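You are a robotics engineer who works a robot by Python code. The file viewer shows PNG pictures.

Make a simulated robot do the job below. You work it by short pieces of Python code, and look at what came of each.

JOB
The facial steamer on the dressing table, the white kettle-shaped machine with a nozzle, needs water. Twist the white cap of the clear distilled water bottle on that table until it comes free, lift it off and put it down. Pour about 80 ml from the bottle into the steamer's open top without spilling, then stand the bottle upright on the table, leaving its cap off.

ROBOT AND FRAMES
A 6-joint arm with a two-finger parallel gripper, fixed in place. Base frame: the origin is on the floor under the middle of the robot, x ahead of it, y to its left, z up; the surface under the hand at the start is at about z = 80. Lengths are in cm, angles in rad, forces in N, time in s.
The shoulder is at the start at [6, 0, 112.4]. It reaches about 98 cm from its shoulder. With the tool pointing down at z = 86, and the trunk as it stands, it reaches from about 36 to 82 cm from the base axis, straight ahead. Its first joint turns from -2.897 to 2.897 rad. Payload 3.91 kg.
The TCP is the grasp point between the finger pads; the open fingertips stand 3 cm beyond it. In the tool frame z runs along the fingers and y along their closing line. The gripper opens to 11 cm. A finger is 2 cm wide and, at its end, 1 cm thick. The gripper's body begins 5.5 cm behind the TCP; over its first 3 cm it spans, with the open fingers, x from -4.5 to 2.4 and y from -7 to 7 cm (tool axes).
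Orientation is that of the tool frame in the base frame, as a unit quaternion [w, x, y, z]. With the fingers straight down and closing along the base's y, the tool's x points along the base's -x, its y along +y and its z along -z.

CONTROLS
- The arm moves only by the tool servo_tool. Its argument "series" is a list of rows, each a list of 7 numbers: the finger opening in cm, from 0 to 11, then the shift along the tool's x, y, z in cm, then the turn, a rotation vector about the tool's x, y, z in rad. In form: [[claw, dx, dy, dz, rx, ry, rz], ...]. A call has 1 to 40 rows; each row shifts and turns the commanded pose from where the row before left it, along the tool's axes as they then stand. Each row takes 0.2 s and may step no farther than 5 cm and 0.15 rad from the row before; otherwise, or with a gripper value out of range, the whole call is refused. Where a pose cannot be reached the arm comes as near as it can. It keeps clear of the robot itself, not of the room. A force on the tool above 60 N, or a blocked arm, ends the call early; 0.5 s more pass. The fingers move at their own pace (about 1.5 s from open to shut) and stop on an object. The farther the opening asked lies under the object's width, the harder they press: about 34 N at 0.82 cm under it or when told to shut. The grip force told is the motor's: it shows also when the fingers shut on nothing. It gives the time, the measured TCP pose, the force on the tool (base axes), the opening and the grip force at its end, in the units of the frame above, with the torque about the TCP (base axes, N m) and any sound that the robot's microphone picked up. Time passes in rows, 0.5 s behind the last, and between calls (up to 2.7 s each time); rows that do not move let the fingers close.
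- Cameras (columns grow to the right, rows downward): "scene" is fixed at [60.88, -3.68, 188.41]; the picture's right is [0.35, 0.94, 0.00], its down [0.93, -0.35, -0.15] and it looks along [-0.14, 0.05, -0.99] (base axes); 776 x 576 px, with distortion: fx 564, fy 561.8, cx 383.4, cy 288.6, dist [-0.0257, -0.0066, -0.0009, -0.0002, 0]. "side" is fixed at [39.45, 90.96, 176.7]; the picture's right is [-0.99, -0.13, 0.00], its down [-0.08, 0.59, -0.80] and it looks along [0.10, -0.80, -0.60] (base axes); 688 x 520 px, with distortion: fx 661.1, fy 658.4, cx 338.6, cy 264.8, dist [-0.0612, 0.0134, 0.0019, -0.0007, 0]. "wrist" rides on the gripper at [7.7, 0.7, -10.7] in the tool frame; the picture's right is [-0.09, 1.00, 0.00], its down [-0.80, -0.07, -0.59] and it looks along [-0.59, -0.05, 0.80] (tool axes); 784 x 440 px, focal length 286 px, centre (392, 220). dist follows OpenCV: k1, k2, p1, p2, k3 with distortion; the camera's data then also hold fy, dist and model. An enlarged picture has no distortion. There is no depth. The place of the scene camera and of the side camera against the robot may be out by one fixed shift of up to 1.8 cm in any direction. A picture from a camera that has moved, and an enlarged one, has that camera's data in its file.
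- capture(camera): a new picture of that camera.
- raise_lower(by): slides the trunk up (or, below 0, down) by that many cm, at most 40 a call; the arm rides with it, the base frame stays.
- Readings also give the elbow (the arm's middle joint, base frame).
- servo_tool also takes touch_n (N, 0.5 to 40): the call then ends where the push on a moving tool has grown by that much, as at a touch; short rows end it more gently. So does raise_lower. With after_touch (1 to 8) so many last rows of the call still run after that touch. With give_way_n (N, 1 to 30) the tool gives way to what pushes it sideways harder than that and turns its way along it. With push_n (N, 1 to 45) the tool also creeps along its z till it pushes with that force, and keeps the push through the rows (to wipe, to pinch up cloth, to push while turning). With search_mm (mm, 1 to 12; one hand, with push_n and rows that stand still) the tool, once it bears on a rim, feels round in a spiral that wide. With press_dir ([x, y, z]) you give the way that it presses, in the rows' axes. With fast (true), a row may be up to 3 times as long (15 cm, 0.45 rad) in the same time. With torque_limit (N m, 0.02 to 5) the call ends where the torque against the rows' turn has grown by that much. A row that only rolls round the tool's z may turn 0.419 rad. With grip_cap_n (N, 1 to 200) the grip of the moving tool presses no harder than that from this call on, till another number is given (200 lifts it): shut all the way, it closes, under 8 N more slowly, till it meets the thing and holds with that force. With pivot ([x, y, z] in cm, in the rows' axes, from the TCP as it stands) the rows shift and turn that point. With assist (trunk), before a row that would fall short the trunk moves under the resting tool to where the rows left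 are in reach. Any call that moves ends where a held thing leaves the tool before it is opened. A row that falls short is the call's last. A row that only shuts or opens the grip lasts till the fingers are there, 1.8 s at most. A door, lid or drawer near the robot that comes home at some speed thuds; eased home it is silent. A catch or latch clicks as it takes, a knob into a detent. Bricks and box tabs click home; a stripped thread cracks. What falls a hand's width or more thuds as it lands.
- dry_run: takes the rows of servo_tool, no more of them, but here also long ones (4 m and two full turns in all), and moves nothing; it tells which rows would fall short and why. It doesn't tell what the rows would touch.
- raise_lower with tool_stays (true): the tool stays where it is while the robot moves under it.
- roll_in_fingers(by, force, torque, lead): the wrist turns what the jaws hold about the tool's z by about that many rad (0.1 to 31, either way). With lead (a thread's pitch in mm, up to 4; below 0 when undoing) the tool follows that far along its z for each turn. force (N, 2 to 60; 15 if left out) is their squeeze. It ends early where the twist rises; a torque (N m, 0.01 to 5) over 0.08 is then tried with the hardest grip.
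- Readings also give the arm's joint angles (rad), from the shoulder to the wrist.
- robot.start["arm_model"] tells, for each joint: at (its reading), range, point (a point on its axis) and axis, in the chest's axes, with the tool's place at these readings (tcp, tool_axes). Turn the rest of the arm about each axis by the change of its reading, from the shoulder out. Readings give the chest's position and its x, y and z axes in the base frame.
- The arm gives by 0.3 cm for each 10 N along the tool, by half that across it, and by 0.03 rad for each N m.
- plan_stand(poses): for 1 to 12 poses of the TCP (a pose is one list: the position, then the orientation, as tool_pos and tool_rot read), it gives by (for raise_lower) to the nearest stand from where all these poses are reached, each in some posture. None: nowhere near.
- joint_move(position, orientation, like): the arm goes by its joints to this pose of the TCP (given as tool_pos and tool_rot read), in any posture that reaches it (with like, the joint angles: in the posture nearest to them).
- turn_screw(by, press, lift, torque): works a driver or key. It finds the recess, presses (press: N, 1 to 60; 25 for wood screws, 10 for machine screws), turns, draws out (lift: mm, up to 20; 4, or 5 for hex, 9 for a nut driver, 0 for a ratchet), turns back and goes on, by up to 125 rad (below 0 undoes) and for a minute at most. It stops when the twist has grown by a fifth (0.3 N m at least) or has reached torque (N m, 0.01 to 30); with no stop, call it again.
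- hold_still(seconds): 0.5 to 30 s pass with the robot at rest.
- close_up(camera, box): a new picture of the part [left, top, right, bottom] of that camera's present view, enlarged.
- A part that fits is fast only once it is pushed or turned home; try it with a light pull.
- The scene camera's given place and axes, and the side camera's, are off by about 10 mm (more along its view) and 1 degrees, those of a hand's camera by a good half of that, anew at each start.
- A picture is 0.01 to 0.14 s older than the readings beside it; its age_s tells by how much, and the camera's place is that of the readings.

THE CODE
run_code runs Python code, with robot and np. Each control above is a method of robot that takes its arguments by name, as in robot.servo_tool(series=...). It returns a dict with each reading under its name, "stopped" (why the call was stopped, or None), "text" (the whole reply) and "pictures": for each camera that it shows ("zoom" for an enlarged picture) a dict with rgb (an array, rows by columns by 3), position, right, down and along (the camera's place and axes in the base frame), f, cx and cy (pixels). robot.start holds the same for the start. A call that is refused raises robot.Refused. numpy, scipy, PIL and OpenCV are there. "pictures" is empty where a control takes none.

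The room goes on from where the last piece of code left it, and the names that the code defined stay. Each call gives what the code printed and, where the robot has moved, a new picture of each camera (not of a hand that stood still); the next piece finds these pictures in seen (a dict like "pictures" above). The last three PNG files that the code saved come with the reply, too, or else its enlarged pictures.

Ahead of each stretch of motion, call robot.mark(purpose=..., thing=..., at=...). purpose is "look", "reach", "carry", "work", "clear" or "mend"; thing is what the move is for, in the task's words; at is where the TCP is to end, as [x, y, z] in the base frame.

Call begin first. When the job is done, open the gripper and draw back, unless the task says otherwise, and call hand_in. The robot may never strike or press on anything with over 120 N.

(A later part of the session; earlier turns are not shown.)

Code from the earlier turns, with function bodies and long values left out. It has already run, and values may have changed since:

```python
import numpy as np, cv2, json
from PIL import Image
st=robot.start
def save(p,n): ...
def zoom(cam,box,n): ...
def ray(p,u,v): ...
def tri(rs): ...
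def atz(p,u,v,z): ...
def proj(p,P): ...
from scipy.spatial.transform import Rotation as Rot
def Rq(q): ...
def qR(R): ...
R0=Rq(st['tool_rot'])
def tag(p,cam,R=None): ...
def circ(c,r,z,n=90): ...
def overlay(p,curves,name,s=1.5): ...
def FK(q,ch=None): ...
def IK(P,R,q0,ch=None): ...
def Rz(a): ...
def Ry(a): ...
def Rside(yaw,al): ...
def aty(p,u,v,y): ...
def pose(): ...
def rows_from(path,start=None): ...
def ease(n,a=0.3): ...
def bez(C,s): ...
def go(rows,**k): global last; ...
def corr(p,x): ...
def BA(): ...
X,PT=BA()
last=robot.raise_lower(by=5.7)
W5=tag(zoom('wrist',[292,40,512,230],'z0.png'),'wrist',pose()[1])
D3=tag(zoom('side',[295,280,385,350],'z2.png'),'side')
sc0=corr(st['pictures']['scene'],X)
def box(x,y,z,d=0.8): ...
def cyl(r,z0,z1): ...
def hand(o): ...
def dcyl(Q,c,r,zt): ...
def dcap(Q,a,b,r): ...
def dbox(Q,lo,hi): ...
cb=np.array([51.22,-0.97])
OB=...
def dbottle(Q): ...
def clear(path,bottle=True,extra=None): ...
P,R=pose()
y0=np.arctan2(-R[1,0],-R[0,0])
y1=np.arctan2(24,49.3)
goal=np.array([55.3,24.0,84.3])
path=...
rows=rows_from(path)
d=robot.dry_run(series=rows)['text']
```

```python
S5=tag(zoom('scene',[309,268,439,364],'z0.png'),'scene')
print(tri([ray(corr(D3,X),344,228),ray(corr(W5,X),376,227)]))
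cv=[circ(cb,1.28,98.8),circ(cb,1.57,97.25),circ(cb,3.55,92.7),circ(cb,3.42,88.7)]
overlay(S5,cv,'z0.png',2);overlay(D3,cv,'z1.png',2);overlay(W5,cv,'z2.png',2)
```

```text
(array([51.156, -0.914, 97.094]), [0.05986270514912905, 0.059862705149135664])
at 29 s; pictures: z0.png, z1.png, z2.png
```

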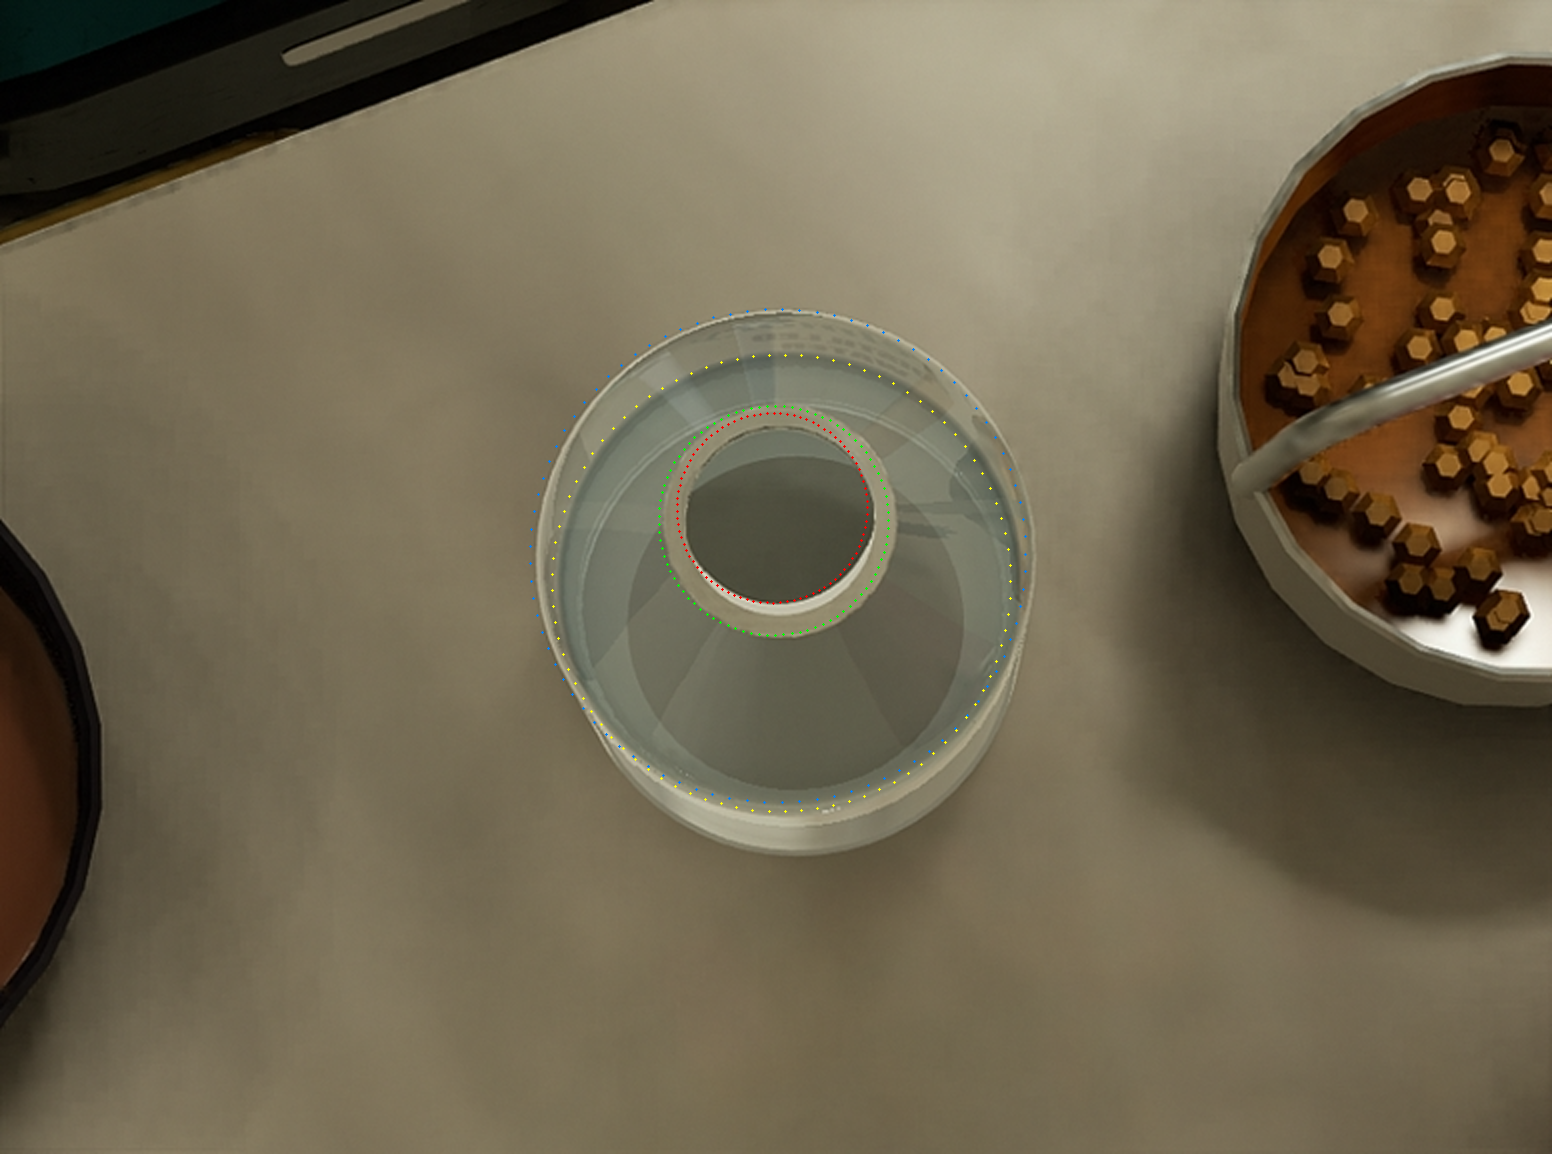

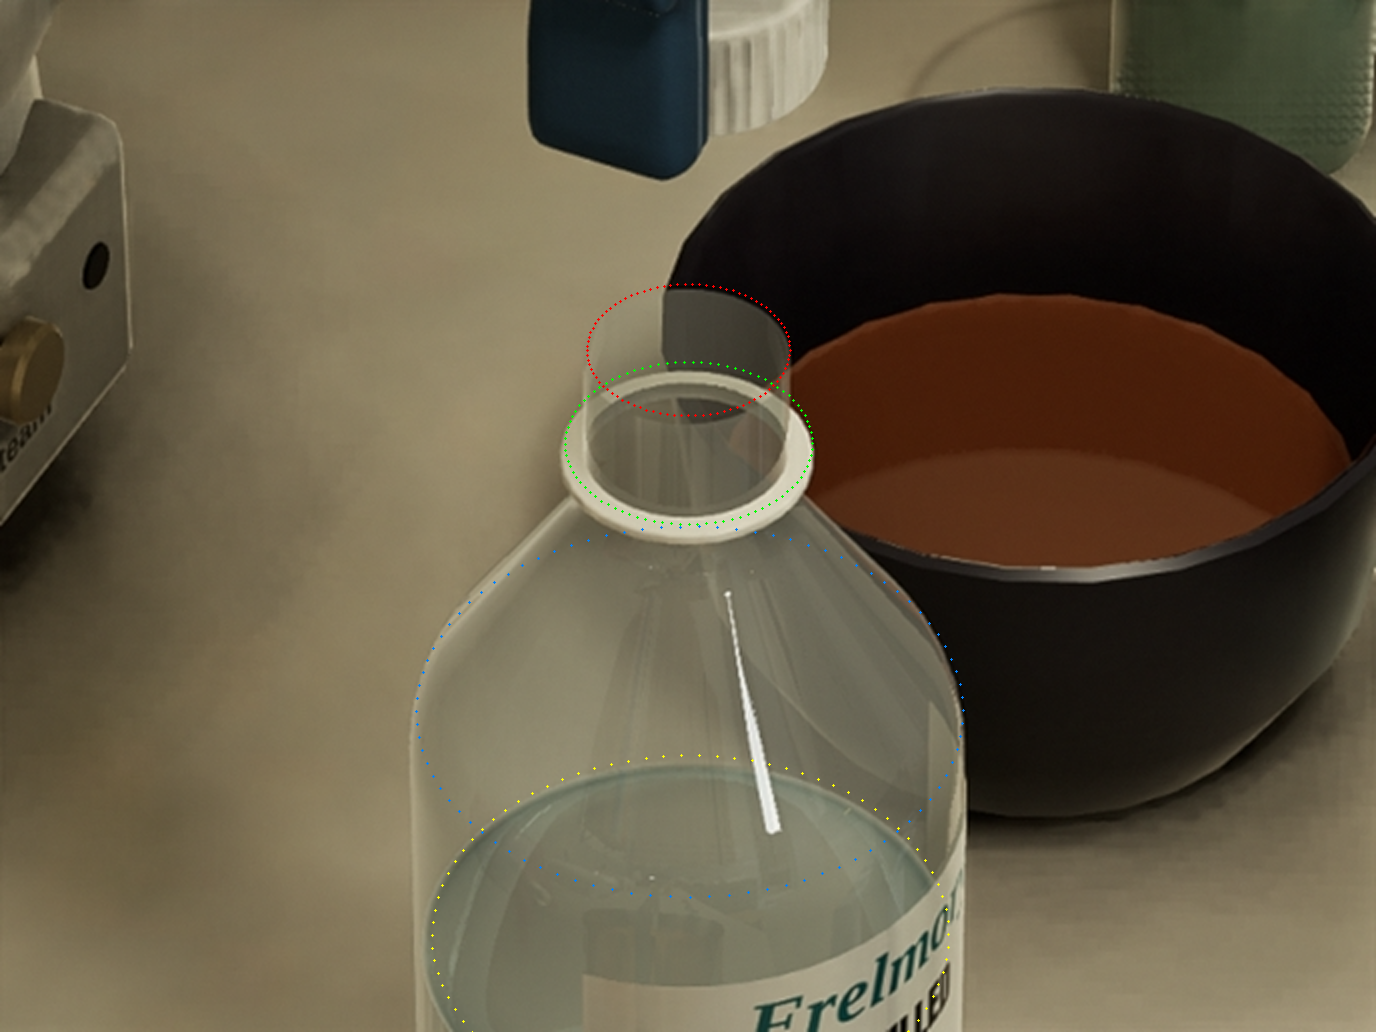

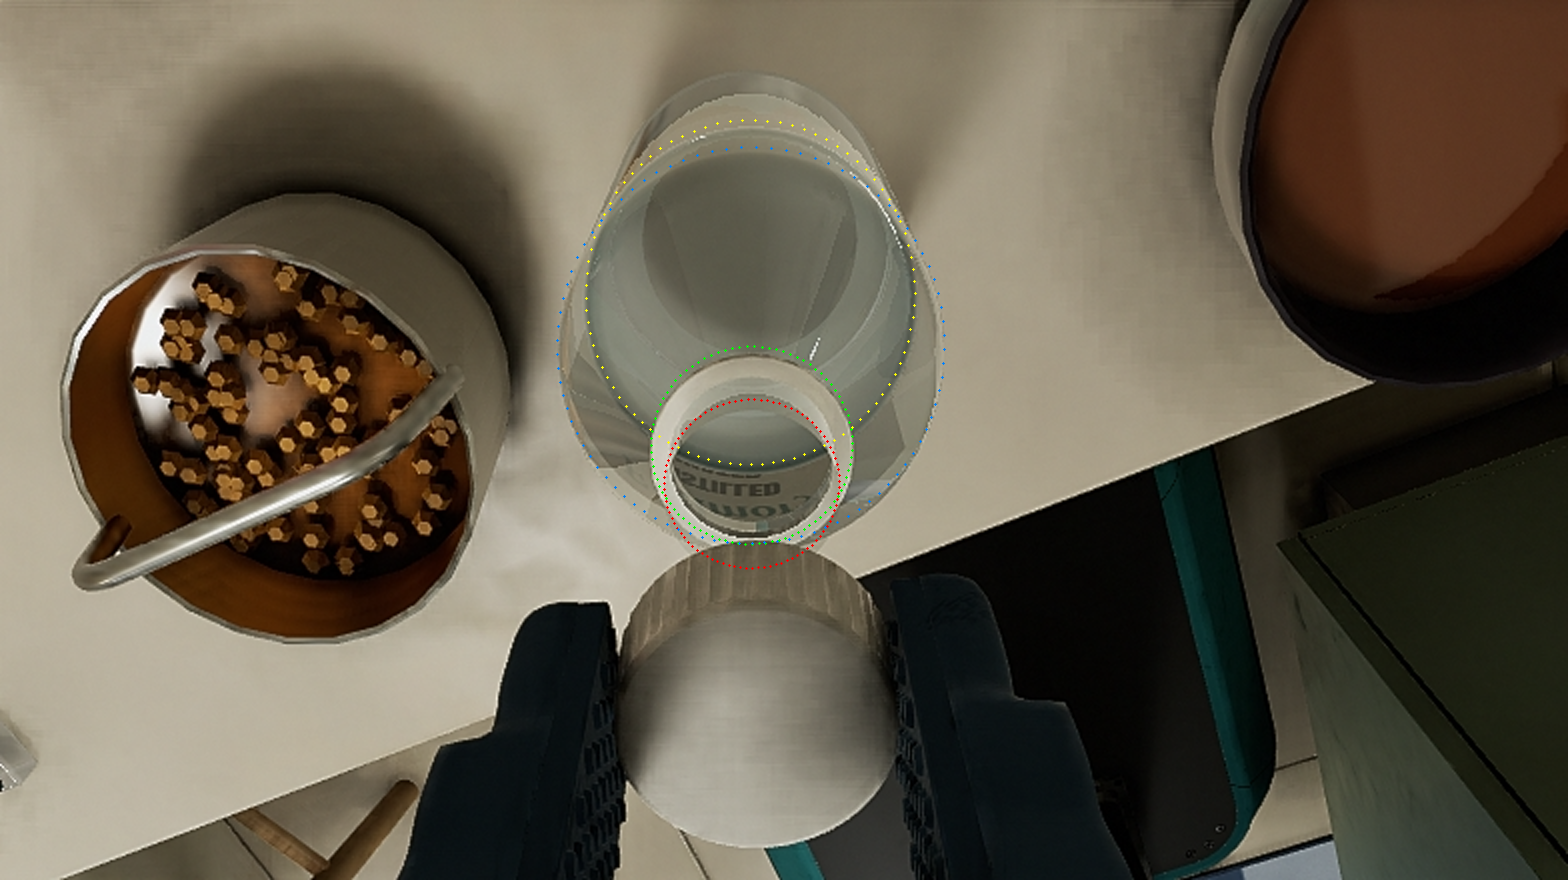

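```python
cb=np.array([51.22,-0.9])
prof=np.array([(0.2,3.0),(0.7,3.41),(12.3,3.41),(13.2,3.2),(16.8,1.25),(18.75,1.22)])
def Vlevel(th,lev,prof=prof):
    # volume under the plane  h*cos(th) - x*sin(th) = lev
    h=np.linspace(prof[0,0],prof[-1,0],800);r=np.interp(h,prof[:,0],prof[:,1])
    x0=np.clip((h*np.cos(th)-lev)/max(np.sin(th),1e-6)/r,-1,1)
    return float(np.sum(r*r*(np.arccos(x0)-x0*np.sqrt(1-x0*x0)))*(h[1]-h[0]))
def Vret(th,prof=prof,head=0): return Vlevel(th,prof[-1,0]*np.cos(th)-prof[-1,1]*np.sin(th)+head,prof)
V0=Vlevel(0,8.62);print('V0',V0,'full',Vret(0))
for t in range(66,90,2): print(t,round(Vret(np.radians(t)),1),round(Vret(np.radians(t),head=.15),1))
from scipy.interpolate import CubicSpline,PchipInterpolator
def az(p): return np.arctan2(p[1],p[0]-6.05)
def resample(fun,n,a=.2,wr=14):
    u=np.linspace(0,1,400);S=[fun(x) for x in u]
    d=[0]+[np.hypot(np.linalg.norm(b[0]-a_[0]),wr*Rot.from_matrix(a_[1].T@b[1]).magnitude()) for a_,b in zip(S[:-1],S[1:])]
    L=np.cumsum(d);return [fun(np.interp(s*L[-1],L,u)) for s in ease(n,a)]
P,R=pose();AL=np.radians(20)
K=np.array([[P[0],P[1],P[2],90],[55.4,24.0,88,89],[55.8,21.5,96,80],[55,12,103.5,62],[52.8,2.5,104,47],[51.6,-0.6,99.5,35],[51.22,-0.9,94,25],[51.22,-0.9,88.5,20]])
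u=np.r_[0,np.cumsum(np.linalg.norm(np.diff(K[:,:3],axis=0),axis=1))];u/=u[-1]
sp=PchipInterpolator(u,K)
def f(x):
    k=sp(x);return k[:3],Rside(az(k),np.radians(k[3])),(5.5 if x<.08 else 9.6)
path=resample(f,32,.22)
print(clear(path))
q=np.array(last['joint angles'])
for p,r,o in path[::2]:
    q=IK(p,r,q);print(p,q)
rows=rows_from(path);print(np.abs(np.array(rows)).max(0));print(robot.dry_run(series=rows)['text'])
```

```text
V0 305.6614302083351 full 540.053860945789
66 491.9 498.5
68 481.2 488.6
70 468.1 476.6
72 451.8 461.5
74 431.3 442.5
76 404.6 417.8
78 371.7 386.3
80 335.1 350.4
82 296.6 312.3
84 257.3 273.1
86 217.9 233.6
88 179.1 194.4
{('fing', 'table'): (0.19, 0), ('body', 'pot'): (3.35, 0), ('body', 'lamp'): (2.71, 1), ('fing', 'pot'): (0.71, 31), ('fing', 'pink'): (3.86, 7), ('fing', 'bottle'): (1.25, 26), ('body', 'bottle'): (0.51, 30), ('cam', 'table'): (2.75, 31)}
[55.274 24.13  83.393] [-0.456  1.017  0.     1.696  0.     0.429 -0.   ]
[55.315 24.104 85.184] [-0.455  0.978  0.     1.714  0.     0.446 -0.   ]
[55.415 23.974 88.405] [-0.452  0.906  0.     1.748  0.     0.467 -0.   ]
[55.636 23.137 92.245] [-0.437  0.809  0.     1.817  0.     0.436 -0.   ]
[55.8   21.569 95.874] [-0.409  0.706  0.     1.907  0.     0.358 -0.   ]
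[55.699 19.249 99.031] [-0.37   0.607  0.     2.004  0.     0.266 -0.   ]
[ 55.46   16.337 101.613] [-0.319  0.519  0.     2.1    0.     0.164 -0.   ]
[ 55.11   12.944 103.32 ] [-0.258  0.45   0.     2.199  0.001  0.032 -0.001]
[ 54.529   9.212 103.734] [-0.188  0.417  0.     2.297 -0.    -0.133  0.   ]
[ 53.65    5.471 103.931] [-0.115  0.397  0.     2.386 -0.    -0.294  0.   ]
[ 52.63    1.979 103.862] [-0.043  0.407  0.     2.48  -0.    -0.521  0.   ]
[ 51.833  -0.17  101.022] [ 0.004  0.543  0.     2.545 -0.    -0.85  -0.   ]
[51.384 -0.784 97.388] [ 0.017  0.746  0.     2.557  0.    -1.199 -0.   ]
[51.22  -0.9   93.634] [ 0.02   0.947  0.     2.517  0.    -1.464 -0.   ]
[51.22  -0.9   90.499] [ 0.02   1.085  0.     2.46   0.    -1.602 -0.   ]
[51.22  -0.9   88.731] [ 0.02   1.153  0.     2.424  0.    -1.654 -0.   ]
[9.6   1.693 1.77  1.932 0.024 0.07  0.031]
every row is in reach
at 29 s; pictures: scene, wrist, side
```

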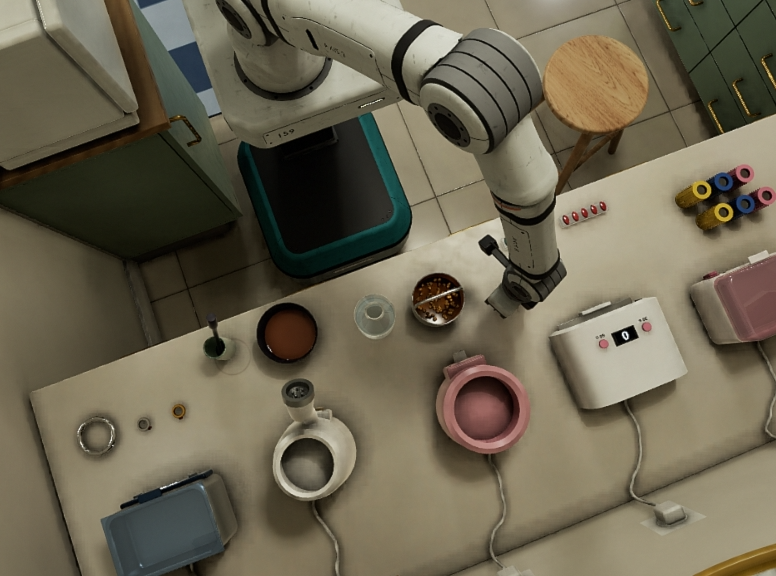

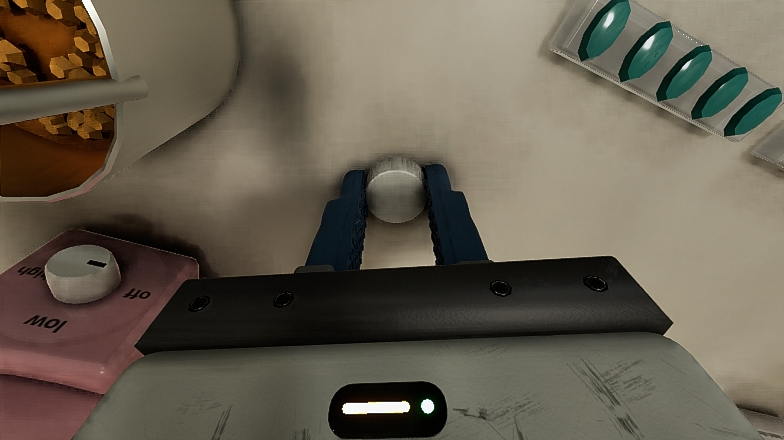

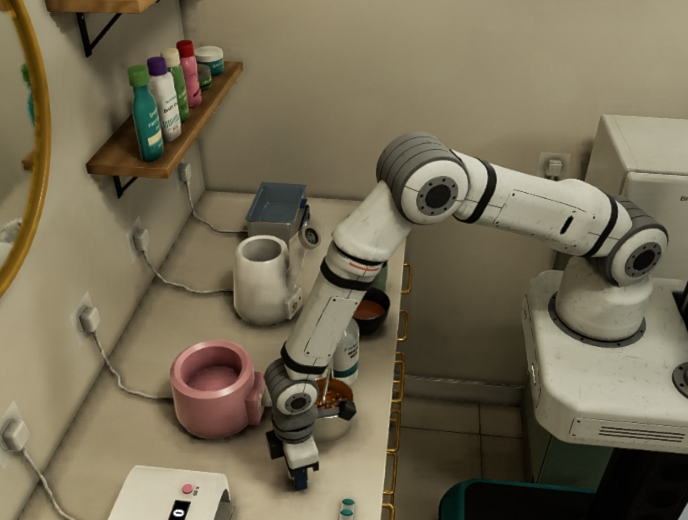

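```python
K=np.array([[P[0],P[1],P[2],90],[55.4,24.0,88,89],[55.8,21.5,96,80],[55.2,12,103.5,63],[53.2,2.5,104,48],[52.0,-0.7,99.5,38],[51.1,-0.9,94,27],[50.5,-0.9,88.8,20]])
u=np.r_[0,np.cumsum(np.linalg.norm(np.diff(K[:,:3],axis=0),axis=1))];u/=u[-1]
sp=PchipInterpolator(u,K)
def f(x):
    k=sp(x);return k[:3],Rside(az(k),np.radians(k[3])),(5.5 if x<.08 else 9.2)
path=resample(f,32,.22)
print(clear(path))
q=np.array(last['joint angles'])
for i,(p,r,o) in enumerate(path):
    q=IK(p,r,q)
    if i>19: print(i,p,q,clear([(p,r,o)]))
Pg,Rg,_=path[-1]
# bottle in the tool frame
def held(Pg,Rg):
    Q=np.vstack([circ(cb,np.interp(h,prof[:,0],prof[:,1])+.15,80+h,28) for h in np.r_[np.arange(0,18.8,.75),18.75]]+[circ(cb,1.6,97.1,28)])
    return (Q-Pg)@Rg,Rg.T@np.array([0,0,1.]),Rg.T@(np.r_[cb,98.75]-Pg)
HB,bt,mt=held(Pg,Rg)
SC=np.array([70.35,-19.85,96.25])
def pourpose(th,psi,lip):
    n=np.array([np.cos(psi),np.sin(psi),0]);d=np.array([np.sin(psi),-np.cos(psi),0])
    R=Rot.from_rotvec(n*th).as_matrix()@Rz(psi-yawg)@Rg
    mouth=lip-1.25*(d*np.cos(th)-np.array([0,0,1])*np.sin(th))
    return mouth-R@mt,R
yawg=az(Pg)
for ps in(-15,-25,-35):
    psi=np.radians(ps);d=np.array([np.sin(psi),-np.cos(psi),0])
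    for t in (75,80,86):
        p,r=pourpose(np.radians(t),psi,SC-1.4*d+[0,0,3.8]);print(ps,t,p,IK(p,r,[0,.8,0,1.8,0,-1.2,1.4]),clear([(p,r,7.1)],False,HB))
```

```text
{('fing', 'table'): (0.19, 0), ('body', 'pot'): (3.35, 0), ('body', 'lamp'): (2.71, 1), ('fing', 'pot'): (0.92, 28), ('fing', 'bottle'): (1.04, 31), ('body', 'bottle'): (1.2, 30), ('cam', 'table'): (3.53, 31)}
20 [ 53.049   1.986 103.873] [-0.042  0.406  0.     2.459 -0.    -0.477  0.   ] {('fing', 'bottle'): (3.1, 0)}
21 [ 52.643   0.64  102.638] [-0.014  0.456  0.     2.494 -0.    -0.617  0.   ] {('fing', 'bottle'): (2.82, 0)}
22 [ 52.294  -0.298 100.986] [ 0.006  0.526  0.     2.518 -0.    -0.762  0.   ] {('fing', 'bottle'): (2.65, 0)}
23 [51.935 -0.723 99.182] [ 0.016  0.614  0.     2.536 -0.    -0.928 -0.   ] {('fing', 'bottle'): (2.56, 0), ('body', 'bottle'): (3.64, 0)}
24 [51.604 -0.825 97.364] [ 0.018  0.715  0.     2.545  0.    -1.106 -0.   ] {('fing', 'bottle'): (1.84, 0), ('body', 'bottle'): (2.8, 0)}
25 [51.316 -0.884 95.532] [ 0.019  0.821  0.     2.54   0.    -1.272 -0.   ] {('fing', 'pot'): (3.45, 0), ('fing', 'bottle'): (1.3, 0), ('body', 'bottle'): (2.18, 0)}
26 [51.066 -0.9   93.747] [ 0.02   0.92   0.     2.524  0.    -1.409 -0.   ] {('fing', 'pot'): (2.15, 0), ('fing', 'bottle'): (1.05, 0), ('body', 'bottle'): (2.12, 0)}
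27 [50.857 -0.9   92.112] [ 0.02   1.005  0.     2.502  0.    -1.515 -0.   ] {('fing', 'pot'): (1.04, 0), ('fing', 'bottle'): (1.04, 0), ('body', 'bottle'): (1.7, 0)}
28 [50.696 -0.9   90.73 ] [ 0.02   1.072  0.     2.478  0.    -1.592 -0.   ] {('fing', 'pot'): (0.92, 0), ('fing', 'bottle'): (1.04, 0), ('body', 'bottle'): (1.44, 0)}
29 [50.585 -0.9   89.68 ] [ 0.02   1.121  0.     2.458  0.    -1.643 -0.   ] {('fing', 'pot'): (0.92, 0), ('fing', 'bottle'): (1.04, 0), ('body', 'bottle'): (1.23, 0)}
30 [50.521 -0.9   89.023] [ 0.02   1.15   0.     2.445  0.    -1.671 -0.   ] {('fing', 'pot'): (0.92, 0), ('fing', 'bottle'): (1.04, 0), ('body', 'bottle'): (1.2, 0), ('cam', 'table'): (3.66, 0)}
31 [50.5 -0.9 88.8] [ 0.02   1.159  0.     2.44   0.    -1.68  -0.   ] {('fing', 'pot'): (0.92, 0), ('fing', 'bottle'): (1.04, 0), ('body', 'bottle'): (1.24, 0), ('cam', 'table'): (3.53, 0)}
-15 75 [72.587 -8.719 98.668] [ 0.219  1.018  0.     1.917 -0.307 -1.285  1.386] {('fing', 'steamer'): (2.43, 0), ('body', 'steamer'): (1.41, 0), ('body', 'nozzle'): (0.25, 0), ('held', 'steamer'): (0.77, 0)}
-15 80 [72.609 -8.639 99.539] [ 0.22   1.011  0.     1.92  -0.313 -1.311  1.471] {('fing', 'steamer'): (3.15, 0), ('body', 'steamer'): (1.71, 0), ('body', 'nozzle'): (0.09, 0), ('held', 'steamer'): (1.25, 0)}
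-15 86 [ 72.608  -8.641 100.588] [ 0.222  1.004  0.     1.924 -0.317 -1.344  1.571] {('fing', 'steamer'): (4.0, 0), ('body', 'steamer'): (2.08, 0), ('body', 'nozzle'): (-0.07, 0), ('held', 'steamer'): (1.82, 0)}
-25 75 [74.486 -9.277 98.668] [ 0.15   1.029  0.     1.873 -0.055 -1.243  1.337] {('fing', 'steamer'): (2.43, 0), ('body', 'steamer'): (1.41, 0), ('body', 'nozzle'): (1.73, 0), ('held', 'steamer'): (0.77, 0)}
-25 80 [74.521 -9.202 99.539] [ 0.151  1.022  0.     1.877 -0.062 -1.269  1.421] {('fing', 'steamer'): (3.15, 0), ('body', 'steamer'): (1.71, 0), ('body', 'nozzle'): (1.58, 0), ('held', 'steamer'): (1.25, 0)}
-25 86 [ 74.52   -9.203 100.588] [ 0.153  1.015  0.     1.881 -0.067 -1.302  1.521] {('fing', 'steamer'): (4.0, 0), ('body', 'steamer'): (2.08, 0), ('body', 'nozzle'): (1.35, 0), ('held', 'steamer'): (1.82, 0)}
-35 75 [ 76.259 -10.156  98.668] [ 0.092  1.048  0.     1.803  0.194 -1.196  1.269] {('fing', 'steamer'): (2.43, 0), ('body', 'steamer'): (1.41, 0), ('body', 'nozzle'): (3.3, 0), ('held', 'steamer'): (0.77, 0)}
-35 80 [ 76.307 -10.088  99.539] [ 0.093  1.041  0.     1.807  0.185 -1.223  1.353] {('fing', 'steamer'): (3.15, 0), ('body', 'steamer'): (1.71, 0), ('body', 'nozzle'): (3.34, 0), ('held', 'steamer'): (1.25, 0)}
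-35 86 [ 76.306 -10.089 100.588] [ 0.094  1.033  0.     1.813  0.177 -1.255  1.454] {('fing', 'steamer'): (4.0, 0), ('body', 'steamer'): (2.08, 0), ('body', 'nozzle'): (3.31, 0), ('held', 'steamer'): (1.82, 0)}
at 29 s; pictures: none, as the robot has not moved
```

```python
xs=u[5]+.03
path=resample(lambda x:f(x*xs),24,.22)
rows=[[5.5,0,0,0,0,0,0]]+rows_from(path)
d=robot.dry_run(series=rows)['text'];print(d,path[-1][0])
if 'every row' in d:
    robot.mark(purpose='clear',thing='white cap of the distilled water bottle',at=[55.3,24.1,83.2])
    go(rows[:1])
    robot.mark(purpose='reach',thing='clear distilled water bottle',at=[50.5,-0.9,88.8])
    go(rows[1:])
    D2=tag(zoom('side',[270,240,490,410],'z1.png'),'side')
```

```text
every row is in reach [51.724 -0.792 98.061]
clock: 30.1
tool_pos: [55.29, 24.14, 83.13]
tool_rot: [-0.001, -0.228, 0.974, -0.001]
wrist_force: [-0.2, -0.4, -0.6]
mean force: [-0.19, -0.01, 0.86]
torque: [0.01, 0.02, 0.0]
opening: 5.56
gripper_force: 0.0
joint angles: [-0.456, 1.023, 0.0, 1.691, -0.003, 0.428, 0.0]
elbow: [38.24, 15.84, 135.99]
joints allow a turn about the tool's z of: [2.967, -2.967]
trunk travel left (down, up): [-60.6, 0.4]
chest position: [0.1, 0.1, 118.11]
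chest axes: [[1.0, 0.0, -0.0002], [0.0, 1.0, -0.0001], [0.0002, 0.0001, 1.0]]
clock: 35.4
tool_pos: [51.58, -0.93, 97.96]
tool_rot: [0.463, 0.007, 0.886, -0.004]
wrist_force: [-0.2, -0.2, -0.3]
torque: [0.01, 0.0, 0.01]
opening: 9.24
gripper_force: 0.1
joint angles: [0.021, 0.677, 0.0, 2.545, -0.005, -1.044, 0.0]
elbow: [33.97, -0.61, 146.77]
joints allow a turn about the tool's z of: [2.967, -2.967]
trunk travel left (down, up): [-60.6, 0.4]
chest position: [0.09, 0.11, 118.11]
chest axes: [[1.0, 0.0, -0.0001], [0.0, 1.0, -0.0002], [0.0001, 0.0002, 1.0]]
at 35 s; pictures: scene, wrist, side, z1.png
```

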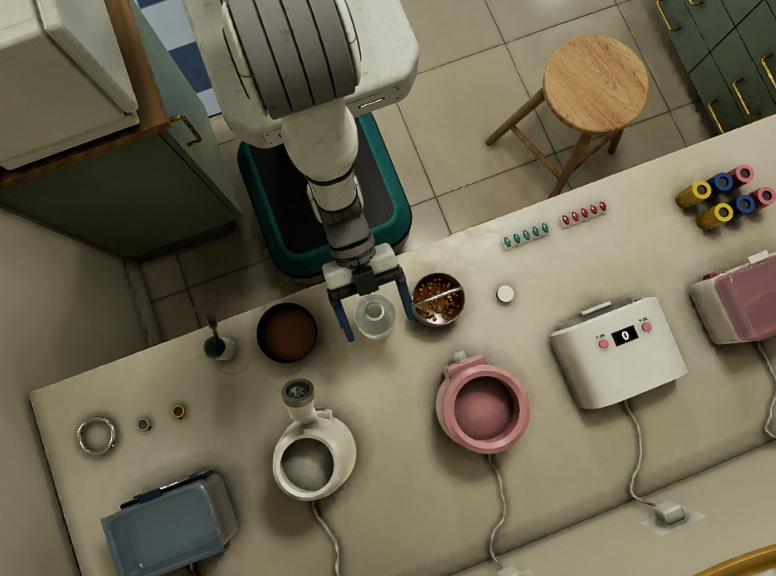

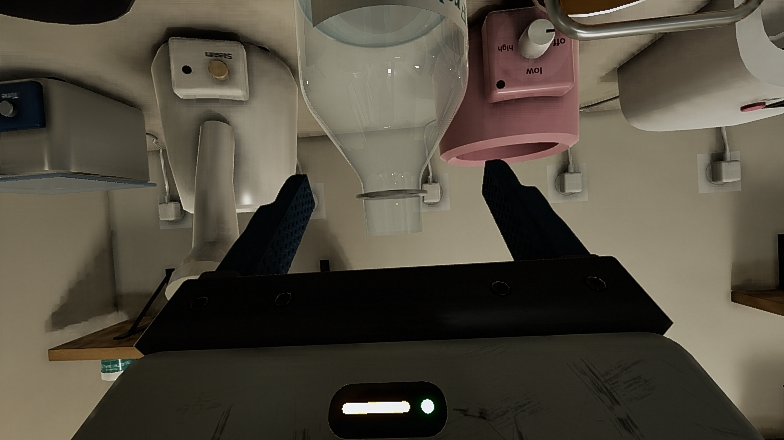

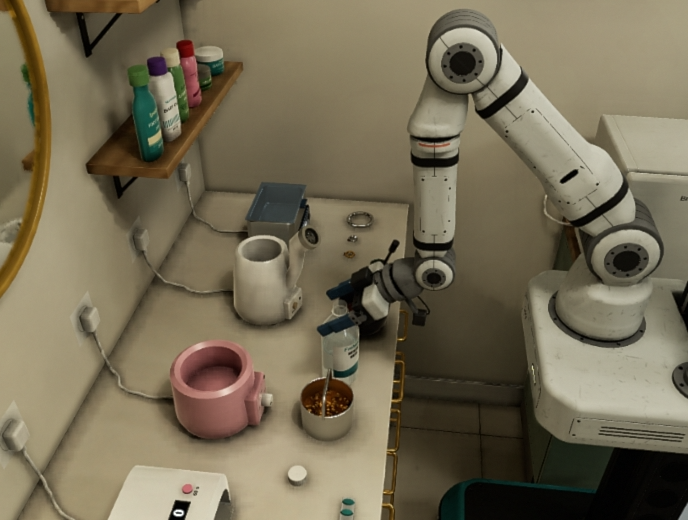

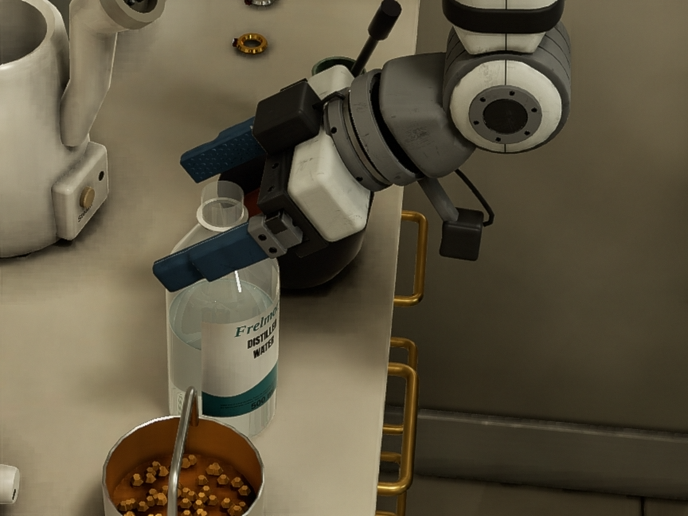

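```python
W6=tag(zoom('wrist',[180,0,608,240],'z0.png'),'wrist',pose()[1])
im=cv2.resize(W6['rgb'],None,fx=2,fy=2,interpolation=cv2.INTER_CUBIC);Image.fromarray(im).save('z0.png')
cv=[circ(cb,np.interp(h,prof[:,0],prof[:,1])+.13,80+h,140) for h in (12.3,13.2,15,16.8,18.75)]+[circ(cb,3.41,88.62,200)]
overlay(W6,cv,'z1.png',2)
```

```text
at 35 s; pictures: z0.png, z1.png
```

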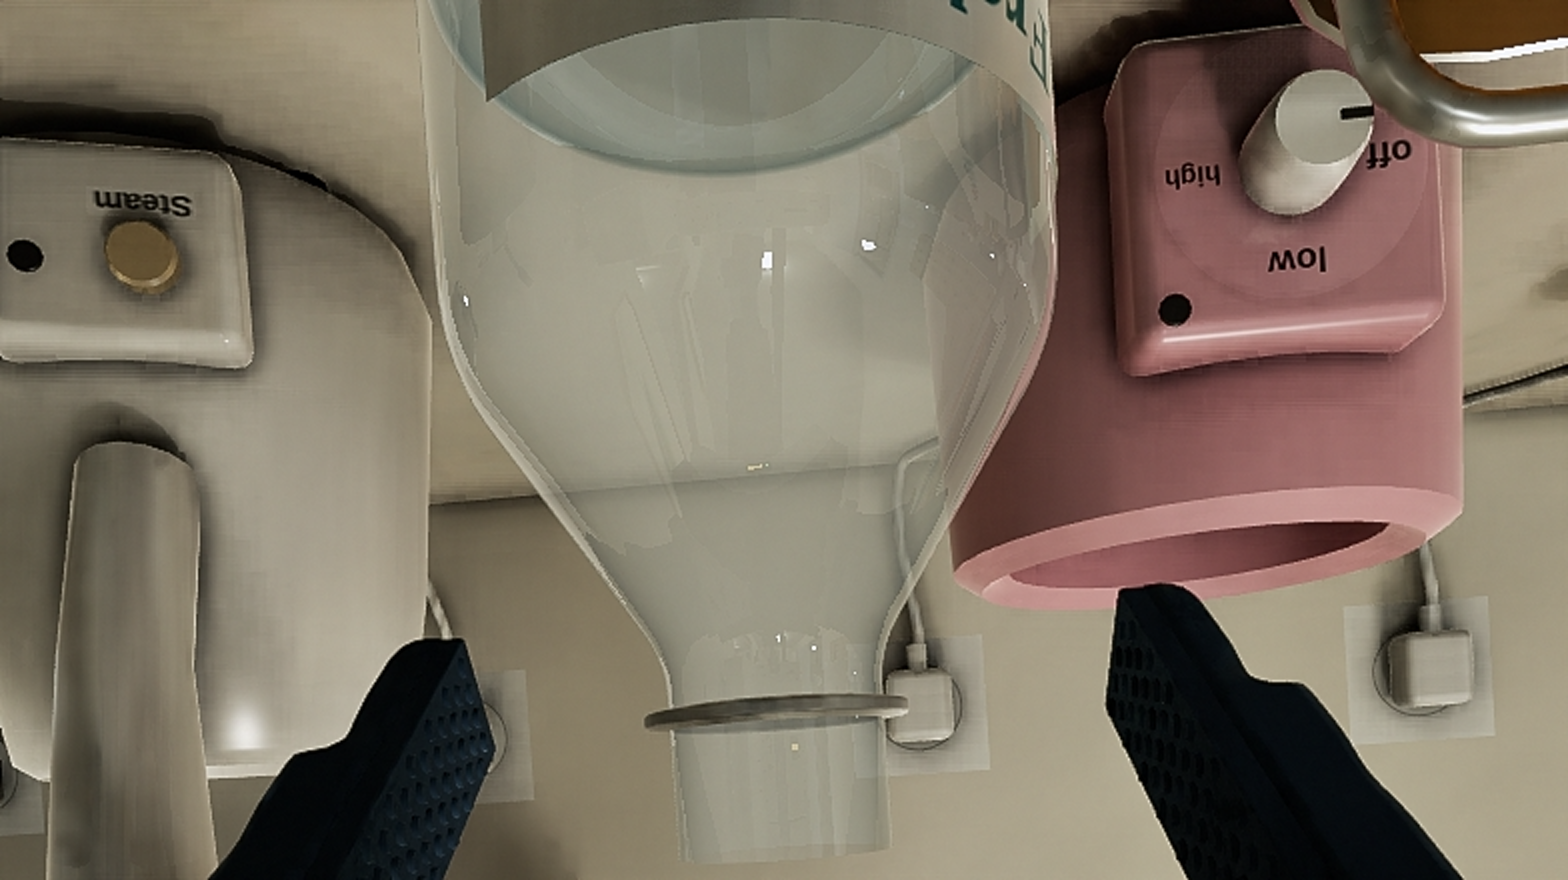

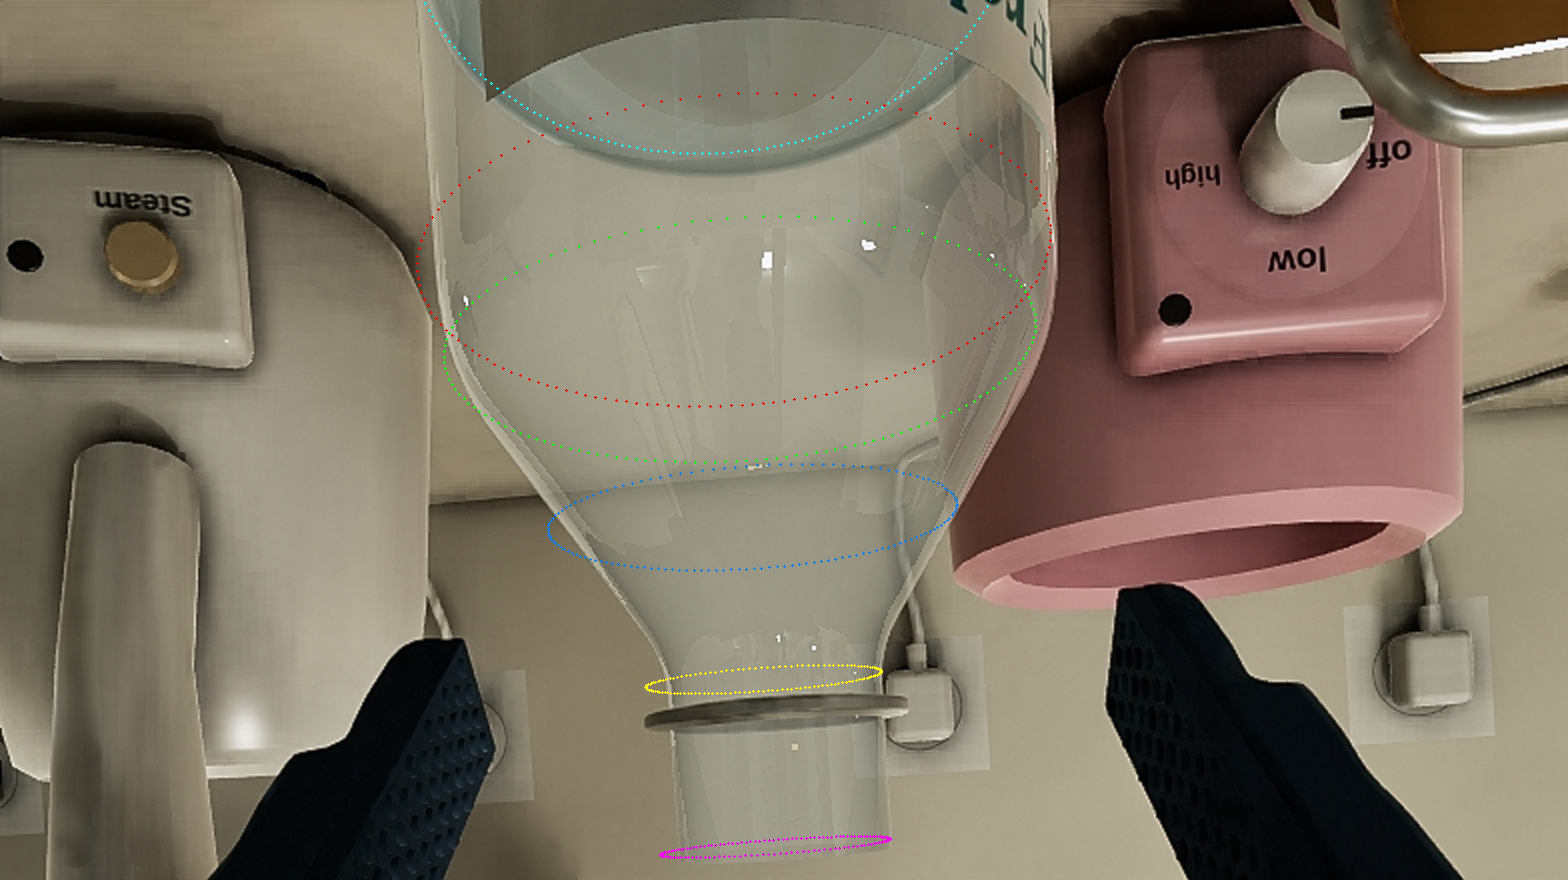

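```python
w=corr(W6,X)
def rh(u,v):
    o,d=ray(w,u/2,v/2);t=((cb-o[:2])@d[:2])/(d[:2]@d[:2]);p=o+t*d;return np.array([np.linalg.norm(p[:2]-cb),p[2]-80])
for a,b in[((427,150),(1056,120)),((438,280),(1056,260)),((449,350),(1046,335)),((476,412),(1020,400)),((556,520),(952,510)),((620,600),(912,592)),((655,655),(887,645)),((668,690),(883,680)),((680,862),(890,848))]: print(rh(*a),rh(*b),(rh(*a)+rh(*b))/2)
cmd=path[-1][:2]
path=resample(lambda x:f(xs+x*(1-xs)),11,.3)
P,R=pose()
rows=rows_from(path,((P+cmd[0])/2,cmd[1]))
go(rows,touch_n=6)
if not last['stopped']:
    go([[0,0,0,0,0,0,0]]*2,grip_cap_n=22)
Pg,Rg=pose()
D5=tag(zoom('side',[280,285,410,385],'z1.png'),'side')
S6=tag(zoom('scene',[309,268,439,364],'z0.png'),'scene')
Wg=tag(robot.capture(camera='wrist')['pictures']['wrist'],'wrist',Rg)
```

```text
[ 3.342 10.967] [ 3.672 11.205] [ 3.507 11.086]
[ 3.328 12.352] [ 3.583 12.647] [ 3.455 12.499]
[ 3.268 13.093] [ 3.431 13.398] [ 3.35  13.245]
[ 3.033 13.732] [ 3.116 14.015] [ 3.075 13.874]
[ 2.253 14.877] [ 2.301 15.071] [ 2.277 14.974]
[ 1.598 15.787] [ 1.792 15.933] [ 1.695 15.86 ]
[ 1.242 16.434] [ 1.466 16.508] [ 1.354 16.471]
[ 1.121 16.847] [ 1.393 16.907] [ 1.257 16.877]
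[ 1.124 18.858] [ 1.345 18.861] [ 1.234 18.859]
clock: 39.7
tool_pos: [50.59, -0.88, 88.66]
tool_rot: [0.573, 0.01, 0.819, -0.006]
wrist_force: [0.6, 0.1, -1.1]
torque: [0.0, -0.01, -0.04]
opening: 9.24
gripper_force: 0.0
joint angles: [0.019, 1.161, 0.0, 2.44, 0.002, -1.679, 0.003]
elbow: [44.33, -0.64, 130.78]
joints allow a turn about the tool's z of: [2.967, -2.967]
trunk travel left (down, up): [-60.6, 0.4]
chest position: [0.11, 0.09, 118.11]
chest axes: [[1.0, 0.0, -0.0002], [0.0, 1.0, 0.0], [0.0002, 0.0, 1.0]]
clock: 41.7
tool_pos: [50.4, -0.89, 88.78]
tool_rot: [0.572, 0.01, 0.82, -0.006]
wrist_force: [-0.4, -0.3, 0.0]
mean force: [0.05, -0.17, -0.04]
torque: [-0.02, 0.05, -0.01]
opening: 7.11
gripper_force: 20.6
joint angles: [0.017, 1.161, 0.0, 2.44, 0.003, -1.677, 0.003]
elbow: [44.17, -1.03, 130.99]
joints allow a turn about the tool's z of: [2.967, -2.967]
trunk travel left (down, up): [-60.6, 0.4]
chest position: [0.12, 0.09, 118.11]
chest axes: [[1.0, 0.0, -0.0004], [0.0, 1.0, 0.0], [0.0004, 0.0, 1.0]]
at 42 s; pictures: scene, wrist, side, z1.png, z0.png
```

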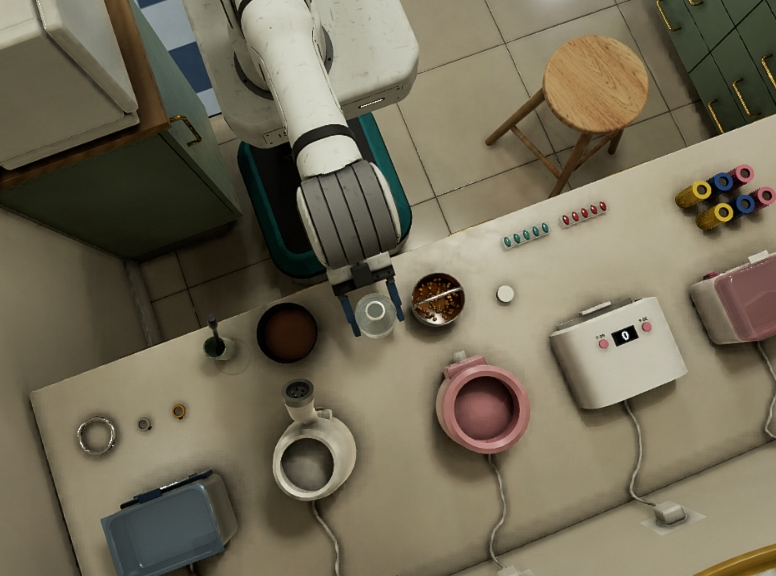

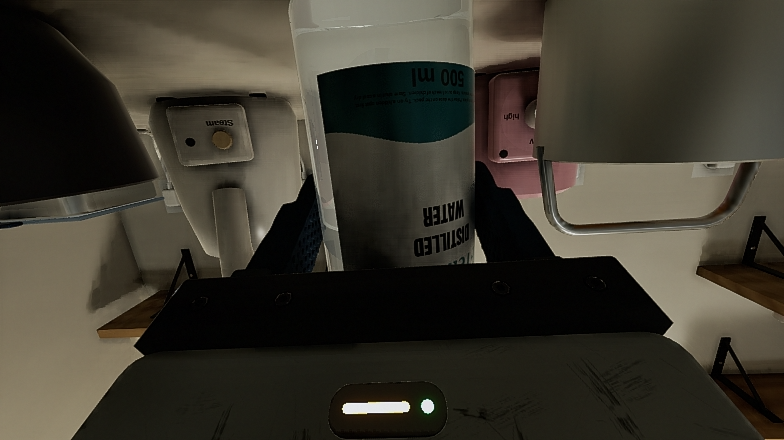

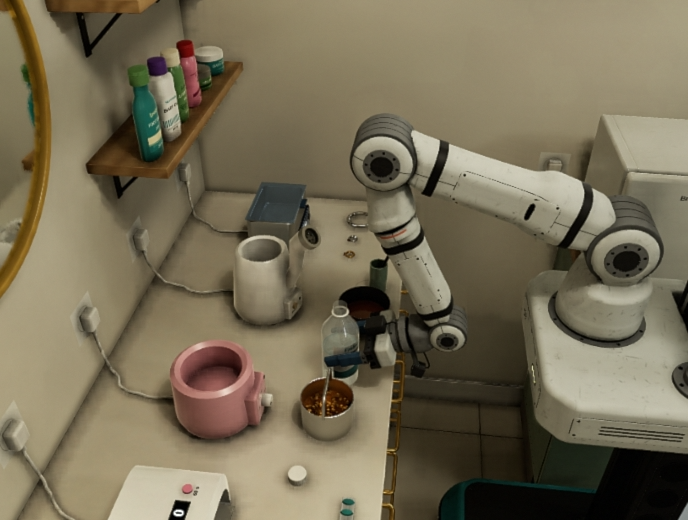

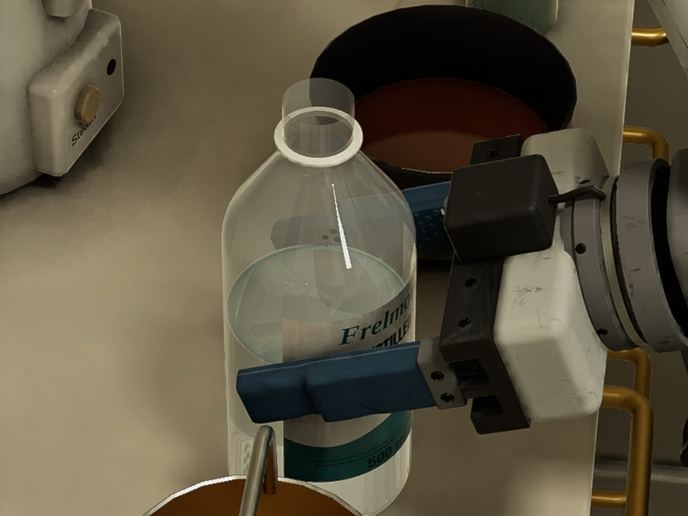

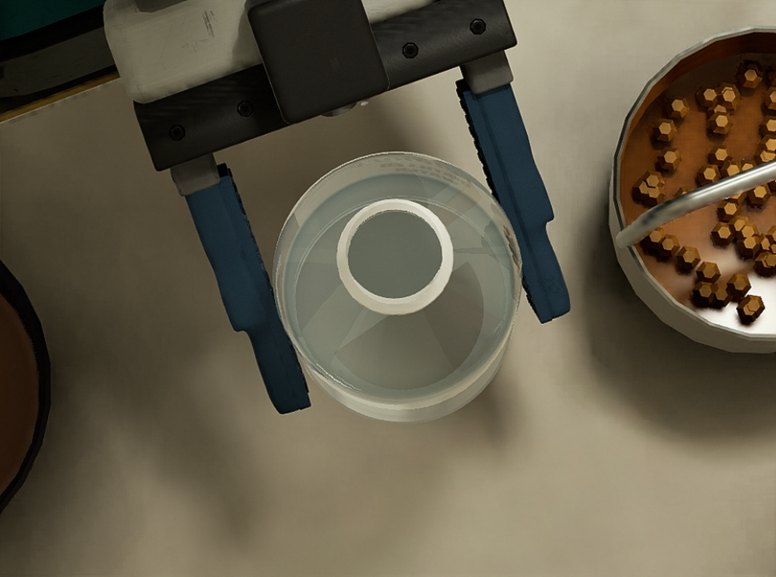

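```python
prof=np.array([(0.2,3.0),(0.7,3.44),(12.3,3.44),(13.2,3.3),(13.83,3.02),(14.95,2.21),(15.85,1.63),(16.47,1.3),(16.9,1.2),(18.8,1.2)])
V0=Vlevel(0,8.65);print(V0,[(t,round(Vret(np.radians(t)))) for t in range(78,89)])
cb=np.array([51.22,-0.8]);Pg=np.array([50.5,-0.88,88.73]);yawg=-0.02
HB,bt,mt=held(Pg,Rg);print(bt,mt)
psi=np.radians(-35);dd=np.array([np.sin(psi),-np.cos(psi),0])
def Rpour(th,psi):
    n=np.array([np.cos(psi),np.sin(psi),0]);return Rot.from_rotvec(n*th).as_matrix()@Rz(psi-yawg)@Rg
pe,_=pourpose(np.radians(70),psi,SC-1.4*dd+[0,0,5.8]);print(pe)
K=np.array([[*Pg,0,np.degrees(yawg)],[51.2,-0.95,93.5,0,-1.5],[57.5,-2,99,3,-10],[67.5,-4.5,101,25,-25],[74,-7.5,100.7,52,-33],[*pe,70,-35]])
uu=np.array([0,.1,.28,.56,.83,1]);sp2=PchipInterpolator(uu,K)
def f2(x):
    k=sp2(x);return k[:3],Rpour(np.radians(k[3]),np.radians(k[4])),7.1
path=resample(f2,36,.3)
print(clear(path,False,HB));print(clear(path[8:],False,HB))
q=np.array(last['joint angles'])
for i,(p,r,o) in enumerate(path):
    q=IK(p,r,q)
    if i%4==3: print(i,p,q,FK(q)[2][3])
rows=rows_from(path,(Pg,Rg))
for r in rows:r[0]=0
print(np.abs(np.array(rows)).max(0))
```

```text
306.50954720217504 [(78, 372), (79, 354), (80, 335), (81, 316), (82, 297), (83, 277), (84, 257), (85, 238), (86, 218), (87, 198), (88, 179)]
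[-0.938  0.002 -0.345] [-9.651  0.113 -2.787]
[ 76.192 -10.255  99.709]
{('fing', 'pot'): (1.96, 2), ('cam', 'table'): (3.58, 0), ('held', 'table'): (-0.09, 0), ('held', 'pot'): (3.46, 0), ('held', 'pink'): (3.58, 20), ('fing', 'steamer'): (2.65, 35), ('body', 'steamer'): (1.89, 35), ('body', 'nozzle'): (2.65, 35), ('held', 'steamer'): (1.79, 35)}
{('held', 'pot'): (3.71, 0), ('held', 'pink'): (3.58, 12), ('fing', 'steamer'): (2.65, 27), ('body', 'steamer'): (1.89, 27), ('body', 'nozzle'): (2.65, 27), ('held', 'steamer'): (1.79, 27)}
3 [50.593 -0.889 90.417] [ 0.017  1.107  0.     2.469  0.006 -1.653  0.004] [ 43.504  -0.65  132.65 ]
7 [51.79  -1.029 94.713] [ 0.011  0.959  0.     2.512  0.026 -1.547  0.013] [ 40.949  -0.382 138.028]
11 [56.025 -1.725 98.33 ] [-0.023  0.822  0.     2.447  0.145 -1.345  0.059] [ 37.914   0.742 142.587]
15 [ 61.078  -2.757 100.05 ] [-0.039  0.782  0.     2.316  0.261 -1.179  0.142] [ 36.878   1.199 143.864]
19 [ 65.78   -3.957 100.904] [-0.03   0.795  0.     2.179  0.325 -1.08   0.314] [ 37.239   0.946 143.436]
23 [ 70.163  -5.468 100.957] [-0.006  0.848  0.     2.043  0.336 -1.041  0.541] [ 38.543   0.181 141.757]
27 [ 73.78   -7.328 100.725] [ 0.031  0.917  0.     1.923  0.298 -1.058  0.828] [ 40.076  -1.045 139.465]
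31 [ 75.698  -9.376 100.082] [ 0.073  0.982  0.     1.847  0.233 -1.115  1.084] [ 41.314  -2.595 137.202]
35 [ 76.192 -10.255  99.709] [ 0.092  1.009  0.     1.821  0.204 -1.144  1.182] [ 41.759  -3.29  136.242]
[0.    1.302 0.259 1.112 0.025 0.013 0.074]
at 42 s; pictures: none, as the robot has not moved
```

```python
d=robot.dry_run(series=rows)['text'];print(d)
if 'every row' in d:
    robot.mark(purpose='carry',thing='clear distilled water bottle',at=[float(a) for a in pe])
    go(rows);cmd=path[-1][:2]
    def look():
        global S7,D7,W7
        S7=tag(zoom('scene',[255,375,455,525],'z0.png'),'scene')
        D7=tag(zoom('side',[165,190,335,320],'z1.png'),'side')
        W7=tag(robot.capture(camera='wrist')['pictures']['wrist'],'wrist',pose()[1])
        P,R=pose();b=R@bt;print('tilt',np.degrees(np.arccos(b[2])),'mouth',P+R@mt)
    look()
```

```text
every row is in reach
clock: 49.2
tool_pos: [76.19, -10.36, 99.91]
tool_rot: [0.588, 0.513, 0.542, 0.31]
wrist_force: [-0.5, 0.4, -3.9]
torque: [-0.06, 0.09, -0.05]
opening: 7.11
gripper_force: 20.3
joint angles: [0.094, 1.005, 0.0, 1.826, 0.194, -1.15, 1.185]
elbow: [41.2, -3.39, 136.13]
joints allow a turn about the tool's z of: [1.745, -4.189]
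trunk travel left (down, up): [-60.6, 0.4]
chest position: [0.15, 0.09, 118.11]
chest axes: [[1.0, 0.0, -0.0006], [0.0, 1.0, 0.0], [0.0006, 0.0, 1.0]]
tilt 70.04079000228423 mouth [ 71.429 -18.479 103.423]
at 49 s; pictures: scene, wrist, side, z0.png, z1.png
```

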